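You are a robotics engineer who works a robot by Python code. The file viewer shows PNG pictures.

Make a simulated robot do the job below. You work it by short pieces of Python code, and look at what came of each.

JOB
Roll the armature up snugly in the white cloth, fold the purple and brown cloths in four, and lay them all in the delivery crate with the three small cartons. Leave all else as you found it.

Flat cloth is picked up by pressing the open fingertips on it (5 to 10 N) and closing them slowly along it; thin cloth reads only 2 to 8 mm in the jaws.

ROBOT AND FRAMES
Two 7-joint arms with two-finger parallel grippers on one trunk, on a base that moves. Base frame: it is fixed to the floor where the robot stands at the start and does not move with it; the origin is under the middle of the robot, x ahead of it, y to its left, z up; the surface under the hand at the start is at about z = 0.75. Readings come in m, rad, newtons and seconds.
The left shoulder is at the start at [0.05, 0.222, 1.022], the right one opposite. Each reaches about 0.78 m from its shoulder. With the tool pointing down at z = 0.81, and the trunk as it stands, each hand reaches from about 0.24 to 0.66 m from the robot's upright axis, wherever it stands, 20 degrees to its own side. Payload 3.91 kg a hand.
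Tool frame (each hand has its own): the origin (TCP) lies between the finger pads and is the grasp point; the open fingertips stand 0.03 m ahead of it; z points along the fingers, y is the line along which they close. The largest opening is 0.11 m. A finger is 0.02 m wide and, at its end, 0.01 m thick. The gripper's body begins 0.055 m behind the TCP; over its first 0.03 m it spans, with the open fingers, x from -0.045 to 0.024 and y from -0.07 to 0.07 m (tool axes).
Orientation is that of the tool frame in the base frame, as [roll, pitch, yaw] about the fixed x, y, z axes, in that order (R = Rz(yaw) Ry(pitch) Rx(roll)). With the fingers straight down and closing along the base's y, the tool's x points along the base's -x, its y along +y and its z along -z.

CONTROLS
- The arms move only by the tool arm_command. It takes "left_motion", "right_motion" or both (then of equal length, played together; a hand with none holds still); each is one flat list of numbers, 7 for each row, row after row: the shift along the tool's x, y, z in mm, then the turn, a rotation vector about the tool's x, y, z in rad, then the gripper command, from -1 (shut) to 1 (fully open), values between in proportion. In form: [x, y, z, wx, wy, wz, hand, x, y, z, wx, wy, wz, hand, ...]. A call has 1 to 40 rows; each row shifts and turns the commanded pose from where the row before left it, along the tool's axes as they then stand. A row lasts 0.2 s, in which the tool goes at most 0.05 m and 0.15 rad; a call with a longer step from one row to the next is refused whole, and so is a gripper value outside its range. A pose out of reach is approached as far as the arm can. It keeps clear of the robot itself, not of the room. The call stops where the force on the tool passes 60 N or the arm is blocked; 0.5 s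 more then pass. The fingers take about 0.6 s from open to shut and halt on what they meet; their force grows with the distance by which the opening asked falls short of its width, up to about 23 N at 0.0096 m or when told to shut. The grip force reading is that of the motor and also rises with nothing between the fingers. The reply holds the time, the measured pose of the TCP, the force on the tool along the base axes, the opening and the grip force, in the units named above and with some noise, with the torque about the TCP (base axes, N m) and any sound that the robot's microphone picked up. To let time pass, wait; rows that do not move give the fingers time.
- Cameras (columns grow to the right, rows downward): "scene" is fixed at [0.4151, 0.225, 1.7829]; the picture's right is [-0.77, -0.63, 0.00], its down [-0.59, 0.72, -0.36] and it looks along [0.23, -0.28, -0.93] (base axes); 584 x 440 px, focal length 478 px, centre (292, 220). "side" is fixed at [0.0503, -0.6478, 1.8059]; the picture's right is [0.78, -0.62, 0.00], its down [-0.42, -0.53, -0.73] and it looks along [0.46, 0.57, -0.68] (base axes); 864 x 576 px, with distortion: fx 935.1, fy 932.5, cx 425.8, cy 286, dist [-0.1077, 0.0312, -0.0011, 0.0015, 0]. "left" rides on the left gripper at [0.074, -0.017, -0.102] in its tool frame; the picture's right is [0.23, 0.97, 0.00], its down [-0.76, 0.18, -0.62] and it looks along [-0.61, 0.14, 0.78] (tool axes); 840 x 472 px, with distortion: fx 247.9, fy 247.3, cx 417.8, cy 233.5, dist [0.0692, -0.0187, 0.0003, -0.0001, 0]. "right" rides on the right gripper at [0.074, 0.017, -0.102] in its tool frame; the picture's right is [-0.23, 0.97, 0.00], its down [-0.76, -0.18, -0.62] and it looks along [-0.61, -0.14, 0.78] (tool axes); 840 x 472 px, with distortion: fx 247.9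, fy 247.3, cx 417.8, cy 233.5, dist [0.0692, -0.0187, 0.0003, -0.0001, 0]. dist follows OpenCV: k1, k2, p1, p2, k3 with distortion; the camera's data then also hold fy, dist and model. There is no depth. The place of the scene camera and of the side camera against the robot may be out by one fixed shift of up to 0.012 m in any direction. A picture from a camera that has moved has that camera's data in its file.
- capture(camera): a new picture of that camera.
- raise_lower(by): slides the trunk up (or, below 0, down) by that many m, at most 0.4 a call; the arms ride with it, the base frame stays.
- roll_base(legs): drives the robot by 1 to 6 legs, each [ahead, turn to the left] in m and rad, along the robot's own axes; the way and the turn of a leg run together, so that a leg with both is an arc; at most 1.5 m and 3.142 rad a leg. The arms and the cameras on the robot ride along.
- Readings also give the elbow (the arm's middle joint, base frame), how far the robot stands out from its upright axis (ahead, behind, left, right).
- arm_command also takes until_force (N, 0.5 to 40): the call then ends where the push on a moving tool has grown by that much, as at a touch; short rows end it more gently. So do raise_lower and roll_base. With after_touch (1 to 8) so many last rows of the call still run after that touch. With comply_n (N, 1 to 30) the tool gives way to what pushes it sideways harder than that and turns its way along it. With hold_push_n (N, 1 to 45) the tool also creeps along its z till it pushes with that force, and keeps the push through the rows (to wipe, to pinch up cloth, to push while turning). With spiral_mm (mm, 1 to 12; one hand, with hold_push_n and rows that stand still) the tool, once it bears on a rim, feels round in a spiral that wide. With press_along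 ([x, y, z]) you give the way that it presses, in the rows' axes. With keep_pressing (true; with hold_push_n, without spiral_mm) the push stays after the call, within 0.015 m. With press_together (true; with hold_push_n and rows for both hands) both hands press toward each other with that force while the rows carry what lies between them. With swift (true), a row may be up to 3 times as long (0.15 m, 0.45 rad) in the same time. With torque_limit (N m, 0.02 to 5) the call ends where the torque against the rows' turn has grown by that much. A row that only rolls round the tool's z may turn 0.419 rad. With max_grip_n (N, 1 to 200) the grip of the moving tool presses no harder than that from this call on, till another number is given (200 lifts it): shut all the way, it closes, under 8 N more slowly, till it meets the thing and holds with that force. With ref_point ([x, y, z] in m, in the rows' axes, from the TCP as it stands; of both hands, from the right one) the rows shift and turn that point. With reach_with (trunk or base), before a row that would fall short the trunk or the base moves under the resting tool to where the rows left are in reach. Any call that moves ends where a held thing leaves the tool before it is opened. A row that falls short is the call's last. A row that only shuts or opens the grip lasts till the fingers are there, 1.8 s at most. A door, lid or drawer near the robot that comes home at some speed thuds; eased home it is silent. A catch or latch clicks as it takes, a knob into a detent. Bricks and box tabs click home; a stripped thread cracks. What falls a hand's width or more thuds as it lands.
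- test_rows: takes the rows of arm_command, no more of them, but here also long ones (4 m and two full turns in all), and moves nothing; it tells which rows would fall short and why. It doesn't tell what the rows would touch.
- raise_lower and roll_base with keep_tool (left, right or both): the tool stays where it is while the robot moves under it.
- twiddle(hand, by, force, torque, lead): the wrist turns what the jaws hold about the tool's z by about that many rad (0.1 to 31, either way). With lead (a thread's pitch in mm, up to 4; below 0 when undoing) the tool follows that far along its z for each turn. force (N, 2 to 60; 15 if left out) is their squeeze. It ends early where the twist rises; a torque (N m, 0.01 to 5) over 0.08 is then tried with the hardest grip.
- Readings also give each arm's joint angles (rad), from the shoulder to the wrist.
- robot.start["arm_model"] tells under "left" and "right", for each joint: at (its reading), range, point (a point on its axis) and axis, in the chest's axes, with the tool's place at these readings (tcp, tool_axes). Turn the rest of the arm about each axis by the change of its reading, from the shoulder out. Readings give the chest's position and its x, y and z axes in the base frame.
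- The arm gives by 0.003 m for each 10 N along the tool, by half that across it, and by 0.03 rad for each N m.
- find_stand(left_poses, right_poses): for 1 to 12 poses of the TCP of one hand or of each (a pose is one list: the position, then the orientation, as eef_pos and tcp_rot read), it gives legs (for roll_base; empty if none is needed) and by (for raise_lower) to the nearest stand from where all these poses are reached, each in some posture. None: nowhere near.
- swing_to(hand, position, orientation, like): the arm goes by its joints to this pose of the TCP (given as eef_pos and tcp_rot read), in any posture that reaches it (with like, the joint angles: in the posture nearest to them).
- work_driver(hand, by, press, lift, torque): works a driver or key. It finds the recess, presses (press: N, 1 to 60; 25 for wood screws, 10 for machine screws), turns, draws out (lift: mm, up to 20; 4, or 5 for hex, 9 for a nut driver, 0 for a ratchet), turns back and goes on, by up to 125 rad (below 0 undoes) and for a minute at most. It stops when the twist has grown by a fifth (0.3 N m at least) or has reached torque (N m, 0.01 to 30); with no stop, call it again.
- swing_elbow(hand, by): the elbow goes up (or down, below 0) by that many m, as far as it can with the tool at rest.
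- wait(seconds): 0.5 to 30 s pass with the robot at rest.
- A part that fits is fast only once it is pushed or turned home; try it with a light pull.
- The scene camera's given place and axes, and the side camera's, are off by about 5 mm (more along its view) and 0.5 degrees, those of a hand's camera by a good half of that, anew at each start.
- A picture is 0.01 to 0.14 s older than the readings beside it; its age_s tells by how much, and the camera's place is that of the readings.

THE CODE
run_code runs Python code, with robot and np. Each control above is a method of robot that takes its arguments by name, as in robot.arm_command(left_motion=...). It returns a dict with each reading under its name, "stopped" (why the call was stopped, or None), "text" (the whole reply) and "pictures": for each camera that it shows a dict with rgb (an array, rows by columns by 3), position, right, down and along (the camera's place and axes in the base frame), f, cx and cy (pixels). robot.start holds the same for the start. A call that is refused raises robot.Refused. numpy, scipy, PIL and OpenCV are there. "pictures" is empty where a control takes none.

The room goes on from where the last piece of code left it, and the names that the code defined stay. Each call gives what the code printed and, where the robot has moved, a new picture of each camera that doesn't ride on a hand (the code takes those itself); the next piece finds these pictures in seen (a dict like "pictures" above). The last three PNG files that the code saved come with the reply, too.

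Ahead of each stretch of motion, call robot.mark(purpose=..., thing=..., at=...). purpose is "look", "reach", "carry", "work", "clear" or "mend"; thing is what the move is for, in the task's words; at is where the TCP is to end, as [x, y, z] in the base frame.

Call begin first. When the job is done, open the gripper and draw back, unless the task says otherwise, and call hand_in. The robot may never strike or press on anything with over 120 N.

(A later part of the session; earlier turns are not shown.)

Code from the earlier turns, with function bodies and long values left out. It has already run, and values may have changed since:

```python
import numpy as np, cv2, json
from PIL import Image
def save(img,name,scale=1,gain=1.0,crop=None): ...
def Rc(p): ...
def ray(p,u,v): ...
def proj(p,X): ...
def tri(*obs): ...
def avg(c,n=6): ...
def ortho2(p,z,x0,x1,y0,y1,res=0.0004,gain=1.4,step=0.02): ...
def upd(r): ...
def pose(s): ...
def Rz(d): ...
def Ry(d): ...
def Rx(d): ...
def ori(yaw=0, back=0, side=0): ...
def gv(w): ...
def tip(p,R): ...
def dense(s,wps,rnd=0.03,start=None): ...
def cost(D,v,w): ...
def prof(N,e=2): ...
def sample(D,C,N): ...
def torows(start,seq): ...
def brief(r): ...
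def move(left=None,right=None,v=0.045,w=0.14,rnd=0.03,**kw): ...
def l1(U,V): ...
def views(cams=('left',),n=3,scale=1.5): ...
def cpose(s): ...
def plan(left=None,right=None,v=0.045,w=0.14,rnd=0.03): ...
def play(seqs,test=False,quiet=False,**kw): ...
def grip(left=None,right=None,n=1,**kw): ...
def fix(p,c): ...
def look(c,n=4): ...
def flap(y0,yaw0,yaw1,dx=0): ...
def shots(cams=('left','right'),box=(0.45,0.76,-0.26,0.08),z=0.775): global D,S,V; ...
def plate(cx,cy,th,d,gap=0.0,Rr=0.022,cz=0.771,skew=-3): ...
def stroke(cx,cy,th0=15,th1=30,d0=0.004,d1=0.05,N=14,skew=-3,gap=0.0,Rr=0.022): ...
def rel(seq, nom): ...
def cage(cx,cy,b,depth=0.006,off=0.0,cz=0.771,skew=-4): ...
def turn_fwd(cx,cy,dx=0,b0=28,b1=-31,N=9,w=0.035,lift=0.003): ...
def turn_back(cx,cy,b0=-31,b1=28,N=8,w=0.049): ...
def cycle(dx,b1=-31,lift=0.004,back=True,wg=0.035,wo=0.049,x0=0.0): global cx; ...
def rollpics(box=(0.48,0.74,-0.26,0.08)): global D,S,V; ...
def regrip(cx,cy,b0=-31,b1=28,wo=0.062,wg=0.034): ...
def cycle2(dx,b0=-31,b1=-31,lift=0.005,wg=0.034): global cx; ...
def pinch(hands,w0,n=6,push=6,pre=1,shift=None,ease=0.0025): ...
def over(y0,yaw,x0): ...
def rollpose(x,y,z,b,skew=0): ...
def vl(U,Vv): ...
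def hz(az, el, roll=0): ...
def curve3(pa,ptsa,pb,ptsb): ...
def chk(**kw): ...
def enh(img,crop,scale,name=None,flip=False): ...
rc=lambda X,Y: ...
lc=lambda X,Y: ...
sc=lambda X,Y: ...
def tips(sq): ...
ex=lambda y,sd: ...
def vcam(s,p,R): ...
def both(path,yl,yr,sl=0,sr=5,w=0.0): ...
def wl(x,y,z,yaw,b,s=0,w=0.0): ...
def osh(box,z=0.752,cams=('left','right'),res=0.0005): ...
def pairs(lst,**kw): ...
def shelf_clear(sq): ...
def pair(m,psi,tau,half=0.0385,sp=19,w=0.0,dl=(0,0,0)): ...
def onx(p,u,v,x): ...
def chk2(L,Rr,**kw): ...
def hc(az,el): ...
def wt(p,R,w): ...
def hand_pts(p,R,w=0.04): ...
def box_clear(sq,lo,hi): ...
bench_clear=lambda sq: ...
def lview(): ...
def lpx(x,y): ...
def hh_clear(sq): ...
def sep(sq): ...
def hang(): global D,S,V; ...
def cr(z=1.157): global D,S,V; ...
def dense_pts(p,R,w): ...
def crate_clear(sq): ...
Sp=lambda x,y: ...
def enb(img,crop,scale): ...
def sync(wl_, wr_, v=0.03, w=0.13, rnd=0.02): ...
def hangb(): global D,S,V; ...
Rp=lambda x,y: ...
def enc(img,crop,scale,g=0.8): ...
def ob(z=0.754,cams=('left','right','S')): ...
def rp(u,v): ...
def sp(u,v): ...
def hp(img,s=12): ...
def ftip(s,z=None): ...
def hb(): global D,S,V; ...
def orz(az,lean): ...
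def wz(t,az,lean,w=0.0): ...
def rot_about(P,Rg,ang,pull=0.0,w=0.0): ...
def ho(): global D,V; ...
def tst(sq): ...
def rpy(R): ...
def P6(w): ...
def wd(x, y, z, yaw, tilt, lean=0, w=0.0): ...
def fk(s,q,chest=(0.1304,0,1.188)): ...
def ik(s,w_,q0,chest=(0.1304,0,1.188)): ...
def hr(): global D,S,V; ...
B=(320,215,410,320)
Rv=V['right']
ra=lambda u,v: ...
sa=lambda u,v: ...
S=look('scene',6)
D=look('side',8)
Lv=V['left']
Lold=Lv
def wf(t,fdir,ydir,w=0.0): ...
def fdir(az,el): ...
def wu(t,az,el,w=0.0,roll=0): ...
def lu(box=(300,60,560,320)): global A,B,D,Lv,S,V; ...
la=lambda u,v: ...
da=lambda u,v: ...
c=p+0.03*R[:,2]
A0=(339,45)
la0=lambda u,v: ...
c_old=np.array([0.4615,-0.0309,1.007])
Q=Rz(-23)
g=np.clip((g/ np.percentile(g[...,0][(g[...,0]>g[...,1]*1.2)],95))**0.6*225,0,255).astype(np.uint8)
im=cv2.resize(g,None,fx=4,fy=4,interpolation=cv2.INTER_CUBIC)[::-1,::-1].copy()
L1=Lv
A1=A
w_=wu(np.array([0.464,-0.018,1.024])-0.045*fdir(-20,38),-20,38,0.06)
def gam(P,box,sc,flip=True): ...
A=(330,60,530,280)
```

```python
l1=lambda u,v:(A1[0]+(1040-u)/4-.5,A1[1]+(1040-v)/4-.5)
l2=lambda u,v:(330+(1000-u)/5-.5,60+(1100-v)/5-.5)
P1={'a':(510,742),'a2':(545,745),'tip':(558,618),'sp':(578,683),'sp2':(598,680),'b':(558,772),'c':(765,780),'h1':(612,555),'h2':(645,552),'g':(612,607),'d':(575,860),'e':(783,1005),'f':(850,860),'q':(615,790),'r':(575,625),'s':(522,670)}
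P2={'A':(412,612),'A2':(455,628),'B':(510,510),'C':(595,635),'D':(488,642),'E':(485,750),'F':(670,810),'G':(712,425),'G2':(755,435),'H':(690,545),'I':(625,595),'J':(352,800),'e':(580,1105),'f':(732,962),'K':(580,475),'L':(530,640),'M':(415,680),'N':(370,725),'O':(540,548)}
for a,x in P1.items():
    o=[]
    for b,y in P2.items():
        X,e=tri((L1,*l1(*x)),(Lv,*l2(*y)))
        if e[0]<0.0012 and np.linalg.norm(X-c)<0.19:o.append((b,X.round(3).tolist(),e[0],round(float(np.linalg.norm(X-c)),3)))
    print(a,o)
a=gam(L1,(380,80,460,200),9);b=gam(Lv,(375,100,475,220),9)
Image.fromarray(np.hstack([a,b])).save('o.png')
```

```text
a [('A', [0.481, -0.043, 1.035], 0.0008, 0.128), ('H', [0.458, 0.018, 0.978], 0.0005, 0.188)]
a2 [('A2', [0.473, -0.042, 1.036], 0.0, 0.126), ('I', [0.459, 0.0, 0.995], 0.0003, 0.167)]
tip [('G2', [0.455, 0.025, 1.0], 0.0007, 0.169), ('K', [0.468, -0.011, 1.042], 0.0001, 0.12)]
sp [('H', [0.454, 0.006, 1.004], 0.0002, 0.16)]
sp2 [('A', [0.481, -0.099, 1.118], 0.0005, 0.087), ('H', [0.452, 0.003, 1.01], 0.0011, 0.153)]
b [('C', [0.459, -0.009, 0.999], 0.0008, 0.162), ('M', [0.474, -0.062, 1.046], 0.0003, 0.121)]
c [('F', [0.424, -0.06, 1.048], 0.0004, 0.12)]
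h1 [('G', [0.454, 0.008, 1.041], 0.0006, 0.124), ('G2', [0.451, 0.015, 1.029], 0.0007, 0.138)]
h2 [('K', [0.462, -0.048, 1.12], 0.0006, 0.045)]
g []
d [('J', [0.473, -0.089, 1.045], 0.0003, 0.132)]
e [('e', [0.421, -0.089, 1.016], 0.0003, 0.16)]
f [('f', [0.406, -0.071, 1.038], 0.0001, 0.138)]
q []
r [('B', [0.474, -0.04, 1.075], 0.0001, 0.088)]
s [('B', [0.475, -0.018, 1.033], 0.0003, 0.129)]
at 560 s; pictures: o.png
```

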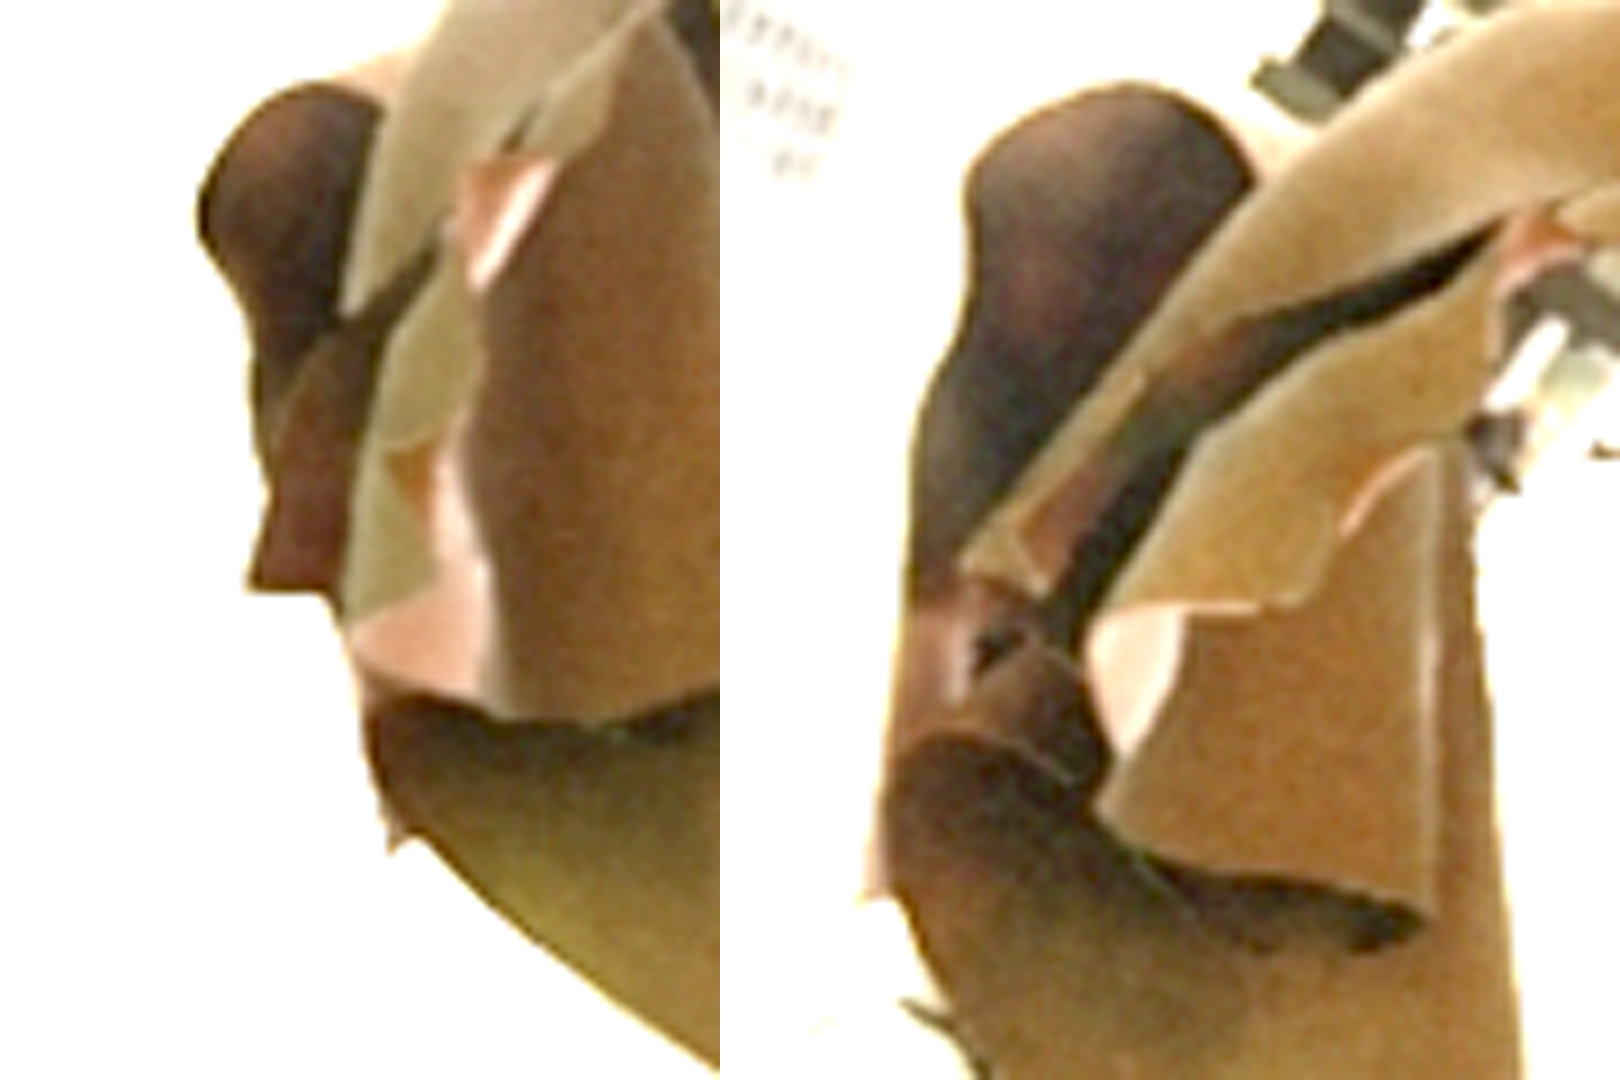

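```python
m1=lambda u,v:(380+(720-u)/9-.5,80+(1080-v)/9-.5)
m2=lambda u,v:(375+(1620-u)/9-.5,100+(1080-v)/9-.5)
for n,a,b in[('K-',(430,590),(1310,592)),('K-alt',(385,455),(1310,592)),('K-alt2',(432,510),(1310,592)),('side',(350,632),(1095,625)),('fold',(385,340),(1200,440)),('hem',(440,450),(1450,440)),('hem2',(478,290),(1500,290)),('hem2b',(478,290),(1450,440)),('sidecrest',(505,718),(1100,805)),('a',(250,588),(962,570)),('K+',(345,315),(1145,375)),('K+2',(275,420),(1145,375)),('K+3',(275,420),(1003,520))]:
    X,e=tri((L1,*m1(*a)),(Lv,*m2(*b)));print(n,X,e[0],round(float(np.linalg.norm(X-c)),3),np.round((proj(D,X)[0]-B[:2]+.5)*4.5))
# local-contrast views
def lc(P,box,sc):
    g=P['rgb'][box[1]:box[3],box[0]:box[2]].astype(float)+4
    g=cv2.resize(np.log(g),None,fx=sc,fy=sc,interpolation=cv2.INTER_LANCZOS4)
    lo,hi=np.log(10),np.log(130)
    return (np.clip((g-lo)/(hi-lo),0,1)*255).astype(np.uint8)[::-1,::-1].copy()
Lv=avg('left',16)
Image.fromarray(lc(Lv,(375,110,470,210),11)).save('o.png')
```

```text
K- [ 0.4559 -0.0161  1.0132] 0.0008 0.147 [443. 641.]
K-alt [ 0.4583 -0.0146  1.0203] 0.005 0.14 [446. 614.]
K-alt2 [ 0.4562 -0.0191  1.0225] 0.0019 0.138 [449. 622.]
side [ 0.4682 -0.0368  1.0266] 0.0003 0.134 [527. 629.]
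fold [ 0.4684 -0.0301  1.0568] 0.003 0.104 [508. 531.]
hem [0.4531 0.0016 1.0114] 0.0011 0.152 [396. 612.]
hem2 [0.4527 0.0071 1.0265] 0.0022 0.138 [379. 561.]
hem2b [ 0.452  -0.0058  1.0353] 0.0035 0.127 [404. 566.]
sidecrest [ 0.4578 -0.0641  1.0426] 0.0004 0.123 [557. 665.]
a [ 0.4813 -0.0444  1.0367] 0.0012 0.127 [585. 595.]
K+ [ 0.4754 -0.0322  1.0644] 0.0019 0.098 [534. 502.]
K+2 [ 0.4751 -0.0177  1.0336] 0.0001 0.128 [503. 556.]
K+3 [ 0.4824 -0.0471  1.0585] 0.0057 0.107 [593. 539.]
at 560 s; pictures: o.png
```

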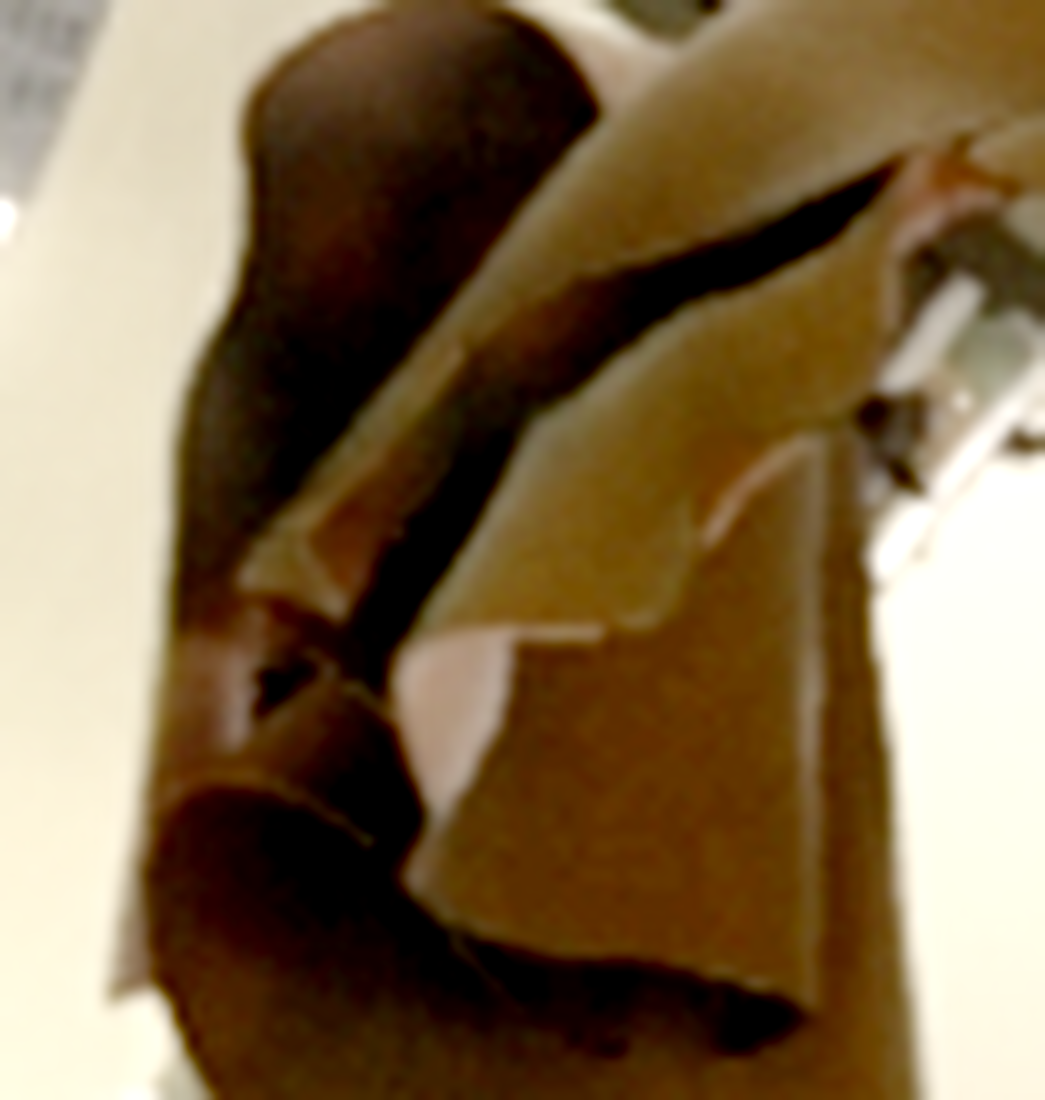

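```python
T=np.array([0.469,-0.031,1.043]);az,el=8,45
W=[wu(T-0.055*fdir(az,el),az-6,el-2,0.05),wu(T,az,el,0.046)]
sq=plan(left=W,v=0.018,w=0.11,rnd=0.015);t=tst(sq);print(shelf_clear(sq),bench_clear(sq),hh_clear(sq),t)
if 'every row' in t:
    robot.mark(purpose='reach',thing='brown cloth',at=[float(x) for x in W[-1][0]])
    r=play(sq);lu((310,60,550,300));Image.fromarray(lc(Lv,(340,90,520,270),5.5)).save('l.png')
    p,R=pose('left');ct=p+0.03*R[:,2]
    for n,X in[('K-',(0.456,-0.016,1.013)),('s',(0.475,-0.018,1.034)),('a',(0.481,-0.044,1.036))]:print(n,np.round(R.T@(np.array(X)-ct),3),np.round(990-(proj(Lv,X)[0]+.5-(340,90))*5.5))
```

```text
{'left': np.float64(0.114)} {'left': 0.048} 0.222 9 rows: every row is in reach
left [ 0.4668 -0.0101  1.0215] z [ 0.1 -0.7  0.7] x [ 0.1  -0.7  -0.71] w 0.0481 g 0.2 F [0.3, 1.6, -3.3] el [0.177, 0.222, 0.89] q [-0.075, 0.023, -0.347, 1.712, 2.391, -1.187, -1.88]
right [ 0.4462 -0.037   1.1874] z [ 0.28  0.3  -0.91] x [-0.08  0.96  0.28] w 0.0023 g 23.0 F [1.0, -0.7, -4.2] el [0.412, -0.374, 1.299] q [1.998, 0.6, -1.307, 2.194, -1.302, 1.48, 0.072]
t 562.0 stopped None chest [0.1304, 0.0, 1.188] ["left joints allow a turn about the tool's z of: [0.0, -5.236]"]
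(310, 60, 550, 300) (264, 201, 464, 401)
K- [ 0.009 -0.012 -0.033] [659. 342.]
s [-0.003  0.007 -0.015] [494. 308.]
a [0.015 0.009 0.005] [437. 540.]
at 562 s; pictures: scene, side, a.png, l.png
```

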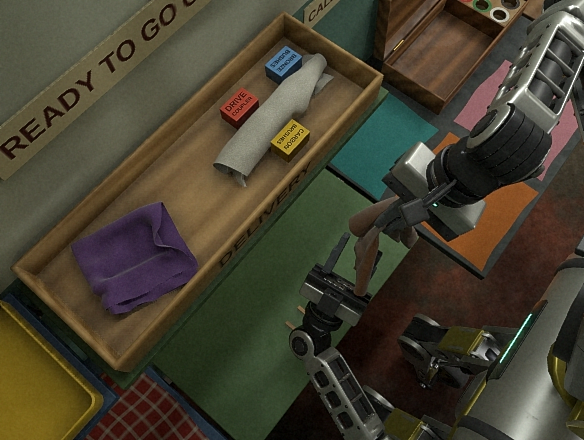

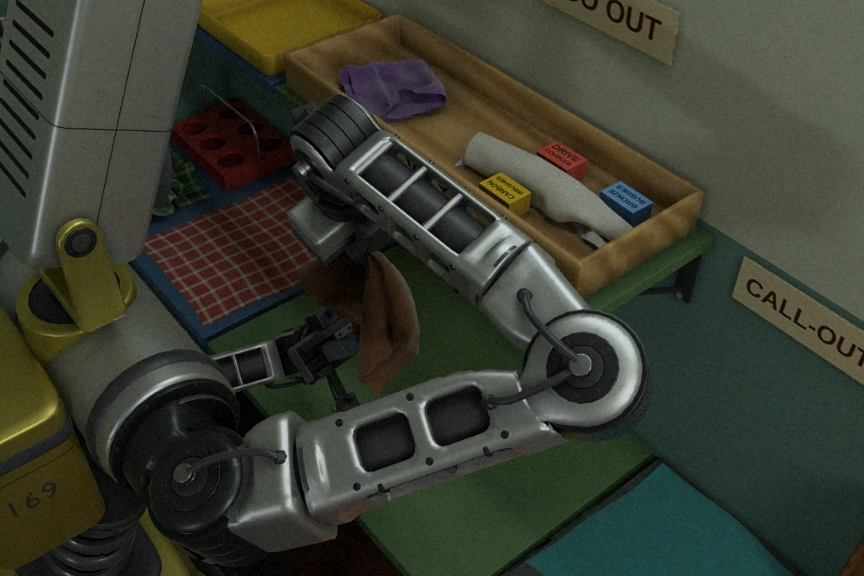

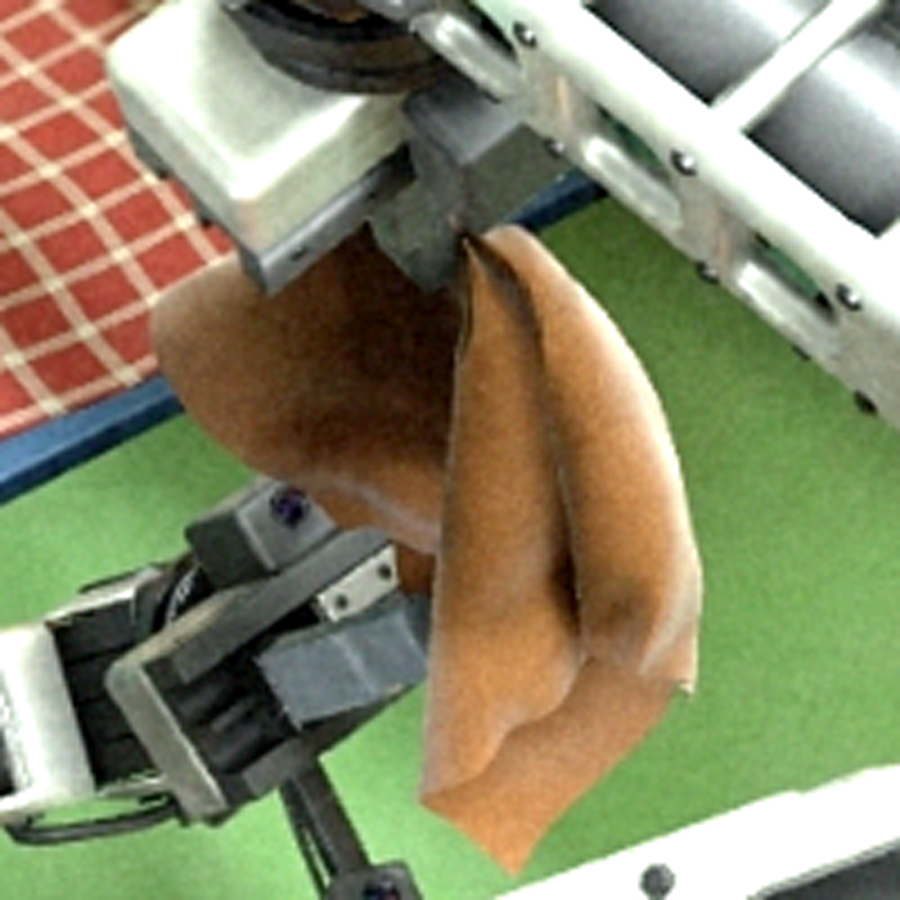

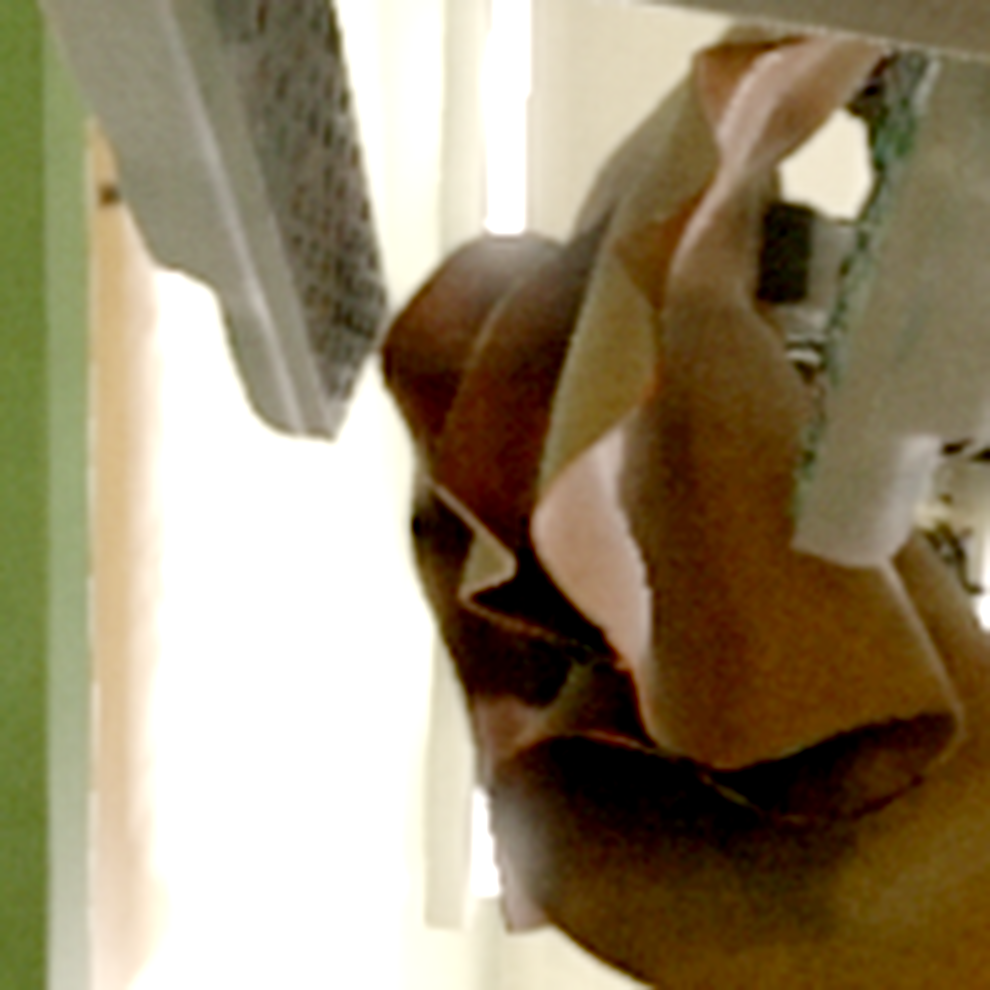

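```python
L3=Lv
m3=lambda u,v:(340+(990-u)/5.5-.5,90+(990-v)/5.5-.5)
# view 2 pose, rebuilt from the stored rays is not kept; use views 1 and 3
p,R=pose('left');ct=p+0.03*R[:,2]
for n,a,b in[('K+',(250,588),(430,482)),('K+b',(250,588),(462,600)),('K+c',(268,490),(430,482)),('K-',(430,590),(655,390)),('K-b',(432,510),(660,310)),('sp',(385,455),(615,255)),('side',(350,632),(535,520))]:
    X,e=tri((L1,*m1(*a)),(L3,*m3(*b)));print(n,X,e[0],round(float(np.linalg.norm(X-c)),3),np.round(R.T@(X-ct),3))
```

```text
K+ [ 0.4796 -0.0356  1.0296] 0.0007 0.133 [ 0.013  0.009 -0.005]
K+b [ 0.4833 -0.0545  1.0471] 0.0027 0.119 [0.014 0.01  0.021]
K+c [ 0.4843 -0.0424  1.0498] 0.0012 0.115 [0.004 0.013 0.014]
K- [ 0.4567 -0.0214  1.0175] 0.0001 0.143 [ 0.01  -0.012 -0.026]
K-b [ 0.4565 -0.0146  1.0202] 0.0001 0.14 [ 0.003 -0.011 -0.029]
sp [ 0.4609 -0.01    1.0217] 0.0003 0.14 [-0.001 -0.006 -0.031]
side [ 0.4686 -0.0379  1.0274] 0.0003 0.134 [ 0.015 -0.002 -0.006]
at 562 s; pictures: none, as the robot has not moved
```

```python
p,R=cpose('left');d=R@np.array([0.006,0,0.012])
sq={'left':[(p+d*f,R,w) for f,w in[(0.4,0.046),(0.8,0.044),(1,0.036),(1,0.026),(1,0.016),(1,0.006),(1,0.0)]]}
r=play(sq);lu((310,60,550,300));Image.fromarray(lc(Lv,(340,90,520,270),5.5)).save('l.png')
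```

```text
left [ 0.4688 -0.0233  1.0257] z [ 0.1 -0.7  0.7] x [ 0.09 -0.7  -0.71] w 0.0023 g 23.7 F [-0.4, 2.2, -3.5] el [0.184, 0.222, 0.89] q [-0.049, 0.024, -0.396, 1.703, 2.409, -1.143, -1.908]
right [ 0.4463 -0.037   1.1874] z [ 0.28  0.3  -0.91] x [-0.08  0.96  0.28] w 0.0023 g 23.5 F [1.0, -0.7, -4.2] el [0.412, -0.374, 1.299] q [1.998, 0.6, -1.307, 2.194, -1.302, 1.478, 0.072]
t 564.2 stopped None chest [0.1304, 0.0, 1.188] ["left joints allow a turn about the tool's z of: [0.0, -5.236]"]
(310, 60, 550, 300) (264, 201, 464, 401)
at 565 s; pictures: scene, side, a.png, l.png
```

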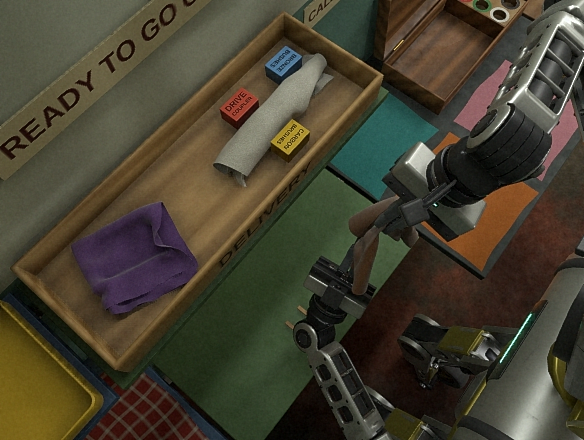

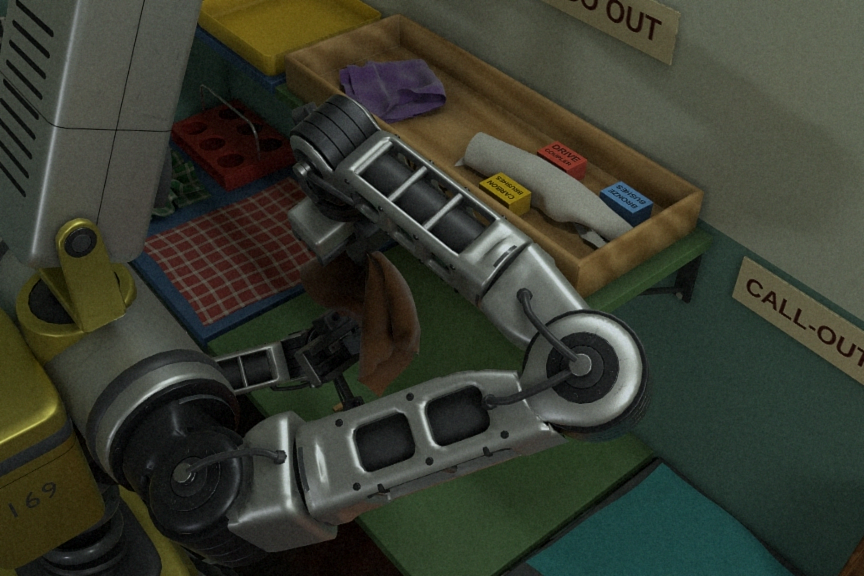

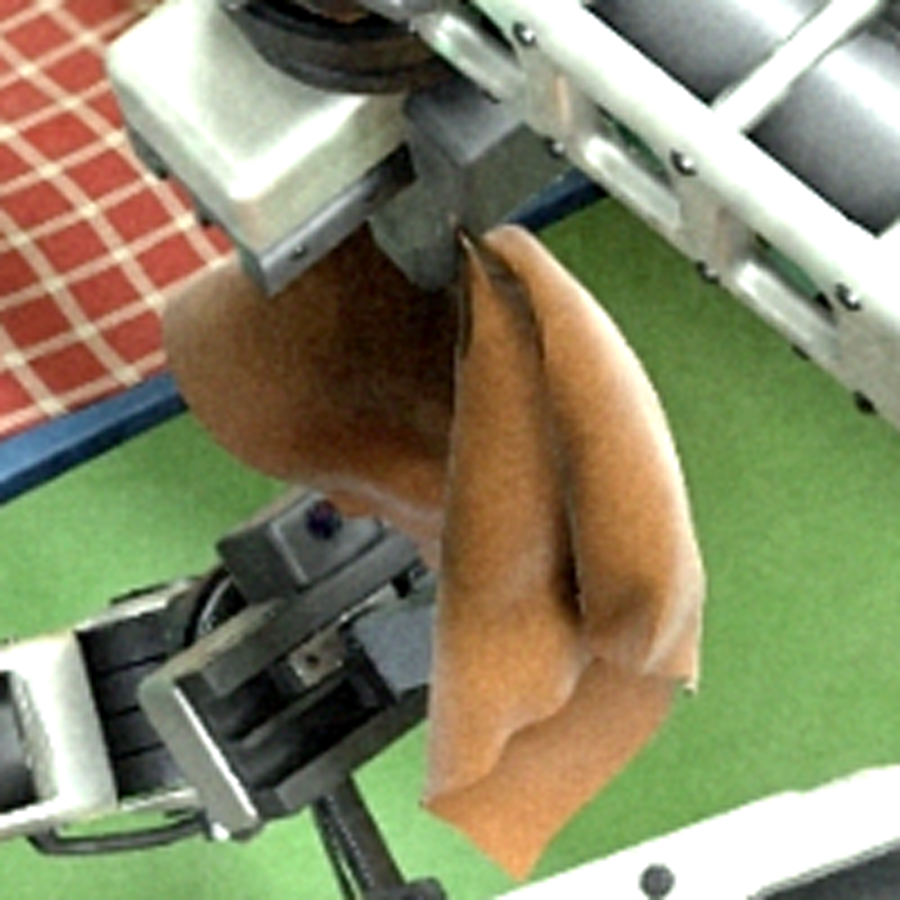

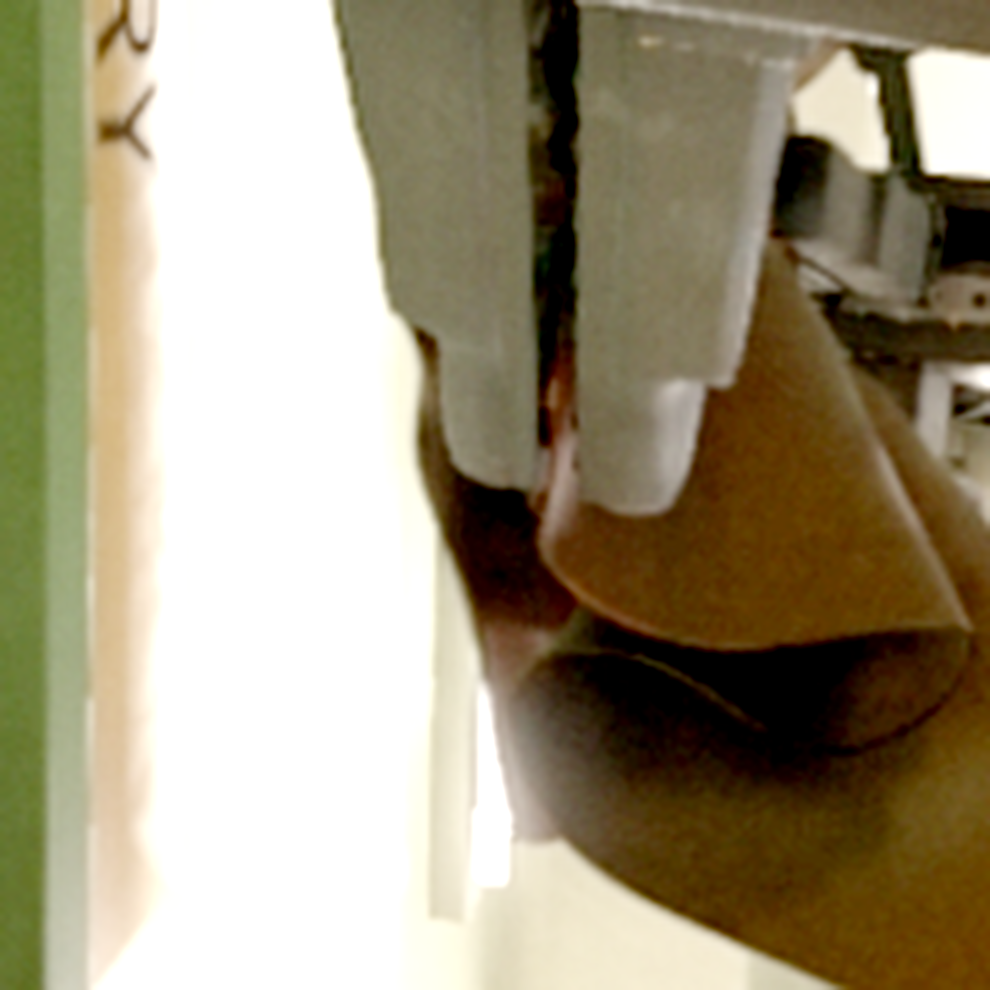

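```python
Lt=[np.array(x) for x in[(0.47,-0.02,1.05),(0.467,0.02,1.06),(0.463,0.06,1.075)]]
Lw=[wu(Lt[0],8,15),wu(Lt[1],6,-20),wu(Lt[2],4,-58)]
Rr=[wl(*(Lt[0]+(-0.013,-0.04,0.103)),-85,10,28),wz(Lt[1]+(-0.008,-0.092,0.06),2,42),wz(Lt[2]+(-0.005,-0.112,-0.015),6,60)]
sq=sync(Lw,Rr,v=0.025,w=0.12);print(len(sq['left']),sep(sq),hh_clear(sq),shelf_clear(sq),bench_clear(sq),tst(sq))
```

```text
17 [0.114 0.113 0.112 0.111 0.111 0.111 0.111 0.11  0.11  0.11  0.11  0.11
 0.11  0.11  0.111 0.112 0.113] 0.178 {'left': np.float64(0.042), 'right': np.float64(0.033)} {'left': 0.093, 'right': 0.31} 17 rows: every row is in reach
at 565 s; pictures: scene, side
```

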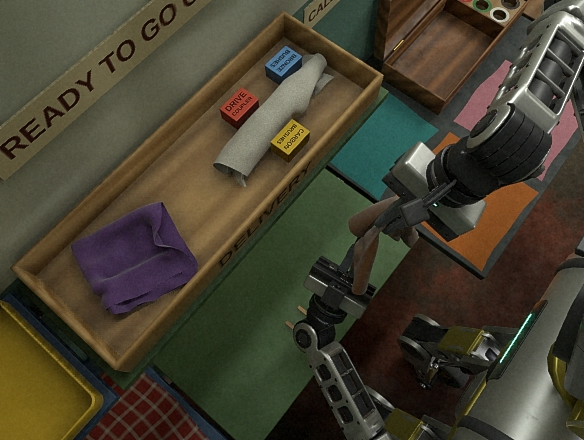

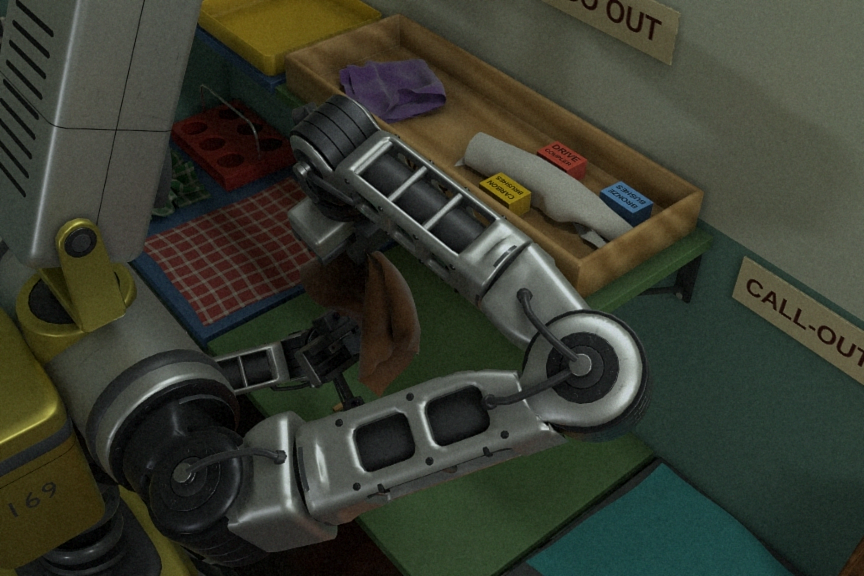

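```python
Lt.append(np.array((0.462,0.075,1.085)))
Lw.append(wu(Lt[3],3,-70));Rr.append(wz(Lt[3]+(-0.005,-0.092,-0.068),4,72))
sq=sync(Lw,Rr,v=0.025,w=0.12);t=tst(sq);sc=shelf_clear(sq);print(len(sq['left']),sep(sq)[-4:],hh_clear(sq),sc,t)
if 'every row' in t and min(sc.values())>0.02:
    robot.mark(purpose='work',thing='brown cloth',at=[float(x) for x in Lw[-1][0]])
    r=play(sq)
    V=views(('left','right'),n=2);D=look('side',4)
    save(np.vstack([V[c]['rgb'][0:320,200:700] for c in('left','right')]),'l.png',1.8,1.5)
    Image.fromarray(enb(D['rgb'],(260,220,500,460),3.5)).save('a.png')
```

```text
20 [0.114 0.113 0.113 0.115] 0.169 {'left': np.float64(0.041), 'right': np.float64(0.033)} 20 rows: every row is in reach
left [0.4625 0.0847 1.1122] z [ 0.01 -0.34 -0.94] x [-0.05  0.94 -0.34] w 0.0023 g 22.3 F [-1.7, 0.5, -2.7] el [0.421, 0.393, 1.142] q [1.337, 0.663, -0.902, 2.178, 1.735, -1.759, -0.017]
right [ 0.4591 -0.045   1.026 ] z [-0.06  0.95 -0.31] x [-0.02  0.31  0.95] w 0.0023 g 22.9 F [-0.4, -2.2, 0.9] el [0.319, -0.471, 1.098] q [0.963, 1.047, -1.26, 2.175, -0.902, 0.62, -1.131]
t 568.9 stopped None chest [0.1305, 0.0, 1.187] ["left joints allow a turn about the tool's z of: [2.967, -2.967]", "right joints allow a turn about the tool's z of: [5.411, -2.094]"]
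at 570 s; pictures: scene, side, l.png, a.png
```

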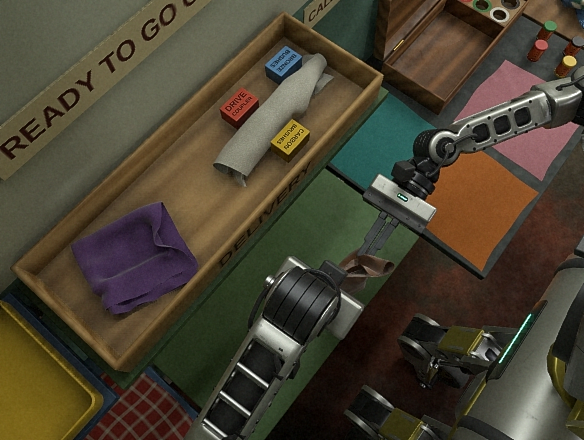

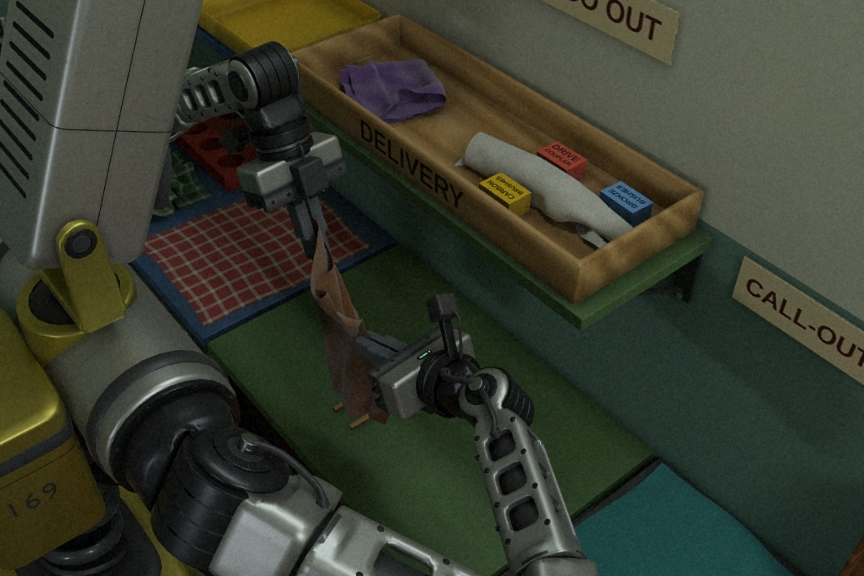

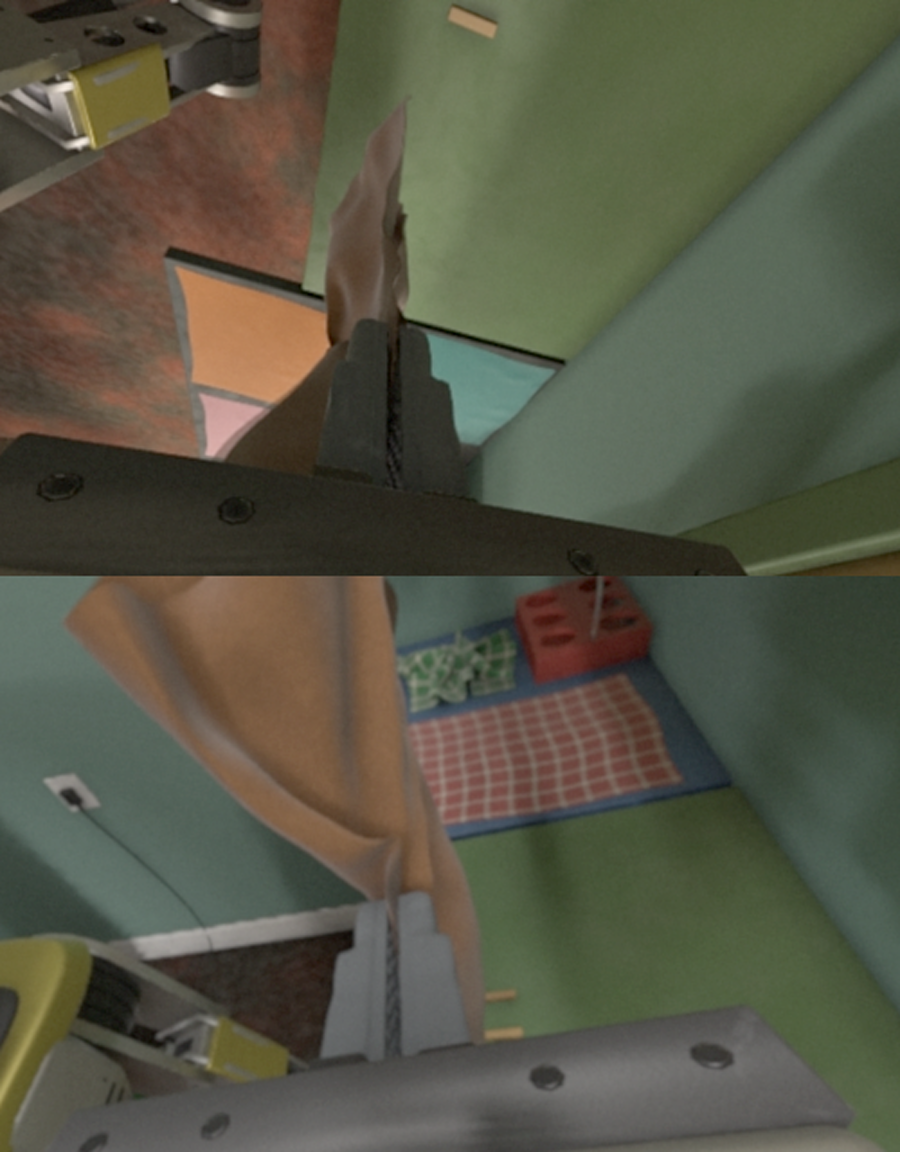

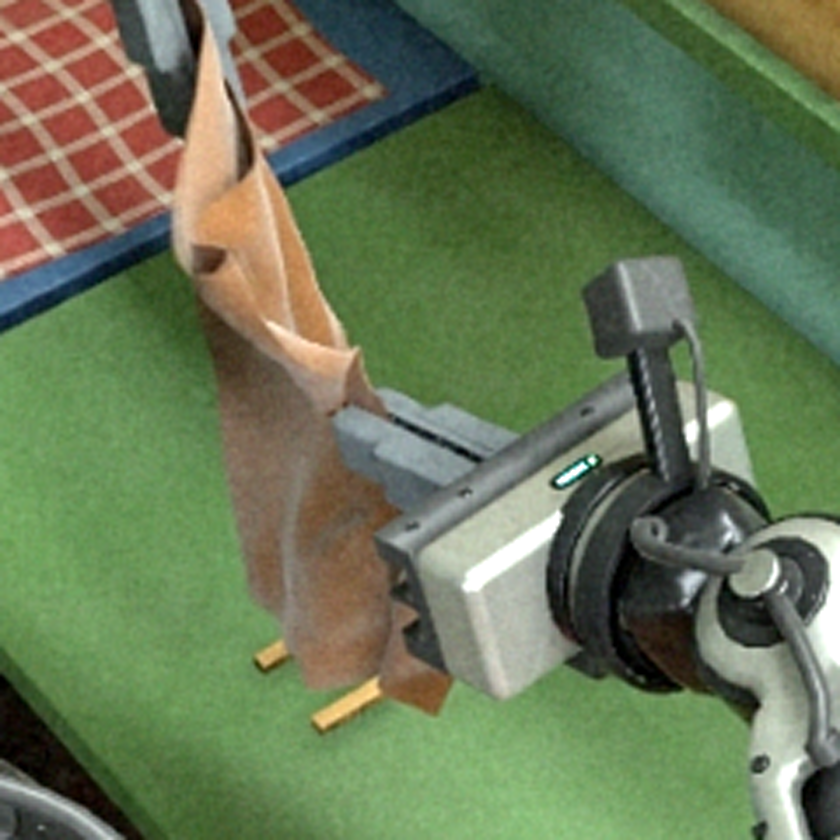

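```python
robot.mark(purpose='clear',thing='brown cloth',at=[0.46,-0.12,1.01])
p,R=cpose('right');tr=p+0.03*R[:,2]
r=play({'right':[(p,R,0.02),(p,R,0.04)]},quiet=True)
r=move(right=[wz(tr+(0.0,-0.075,-0.015),2,74,0.05)],v=0.025)
def hs(box=(250,200,490,480)):
    global V,S,D,Lv,Rv,B
    V=views(('left','right'),n=4);D=look('side',6);S=look('scene',3);Lv=V['left'];Rv=V['right'];B=box
    Image.fromarray(np.hstack([enb(V[c]['rgb'],(290,0,550,300),3) for c in('left','right')])).save('l.png')
    Image.fromarray(enb(D['rgb'],B,3.5)).save('a.png')
hs()
```

```text
left [0.4624 0.0848 1.1125] z [ 0.02 -0.34 -0.94] x [-0.05  0.94 -0.34] w 0.0023 g 22.8 F [-1.4, 1.4, -2.4] el [0.421, 0.393, 1.142] q [1.337, 0.665, -0.901, 2.178, 1.735, -1.758, -0.019]
right [ 0.4579 -0.1207  1.0102] z [-0.03  0.96 -0.28] x [-0.01  0.28  0.96] w 0.0493 g 0.1 F [-0.7, 0.9, -4.6] el [0.259, -0.501, 1.115] q [0.742, 1.265, -1.101, 2.128, -0.616, 0.756, -1.503]
t 572.6 stopped None chest [0.1305, 0.0001, 1.187] ["right joints allow a turn about the tool's z of: [5.236, -1.92]"]
at 574 s; pictures: scene, side, l.png, a.png
```

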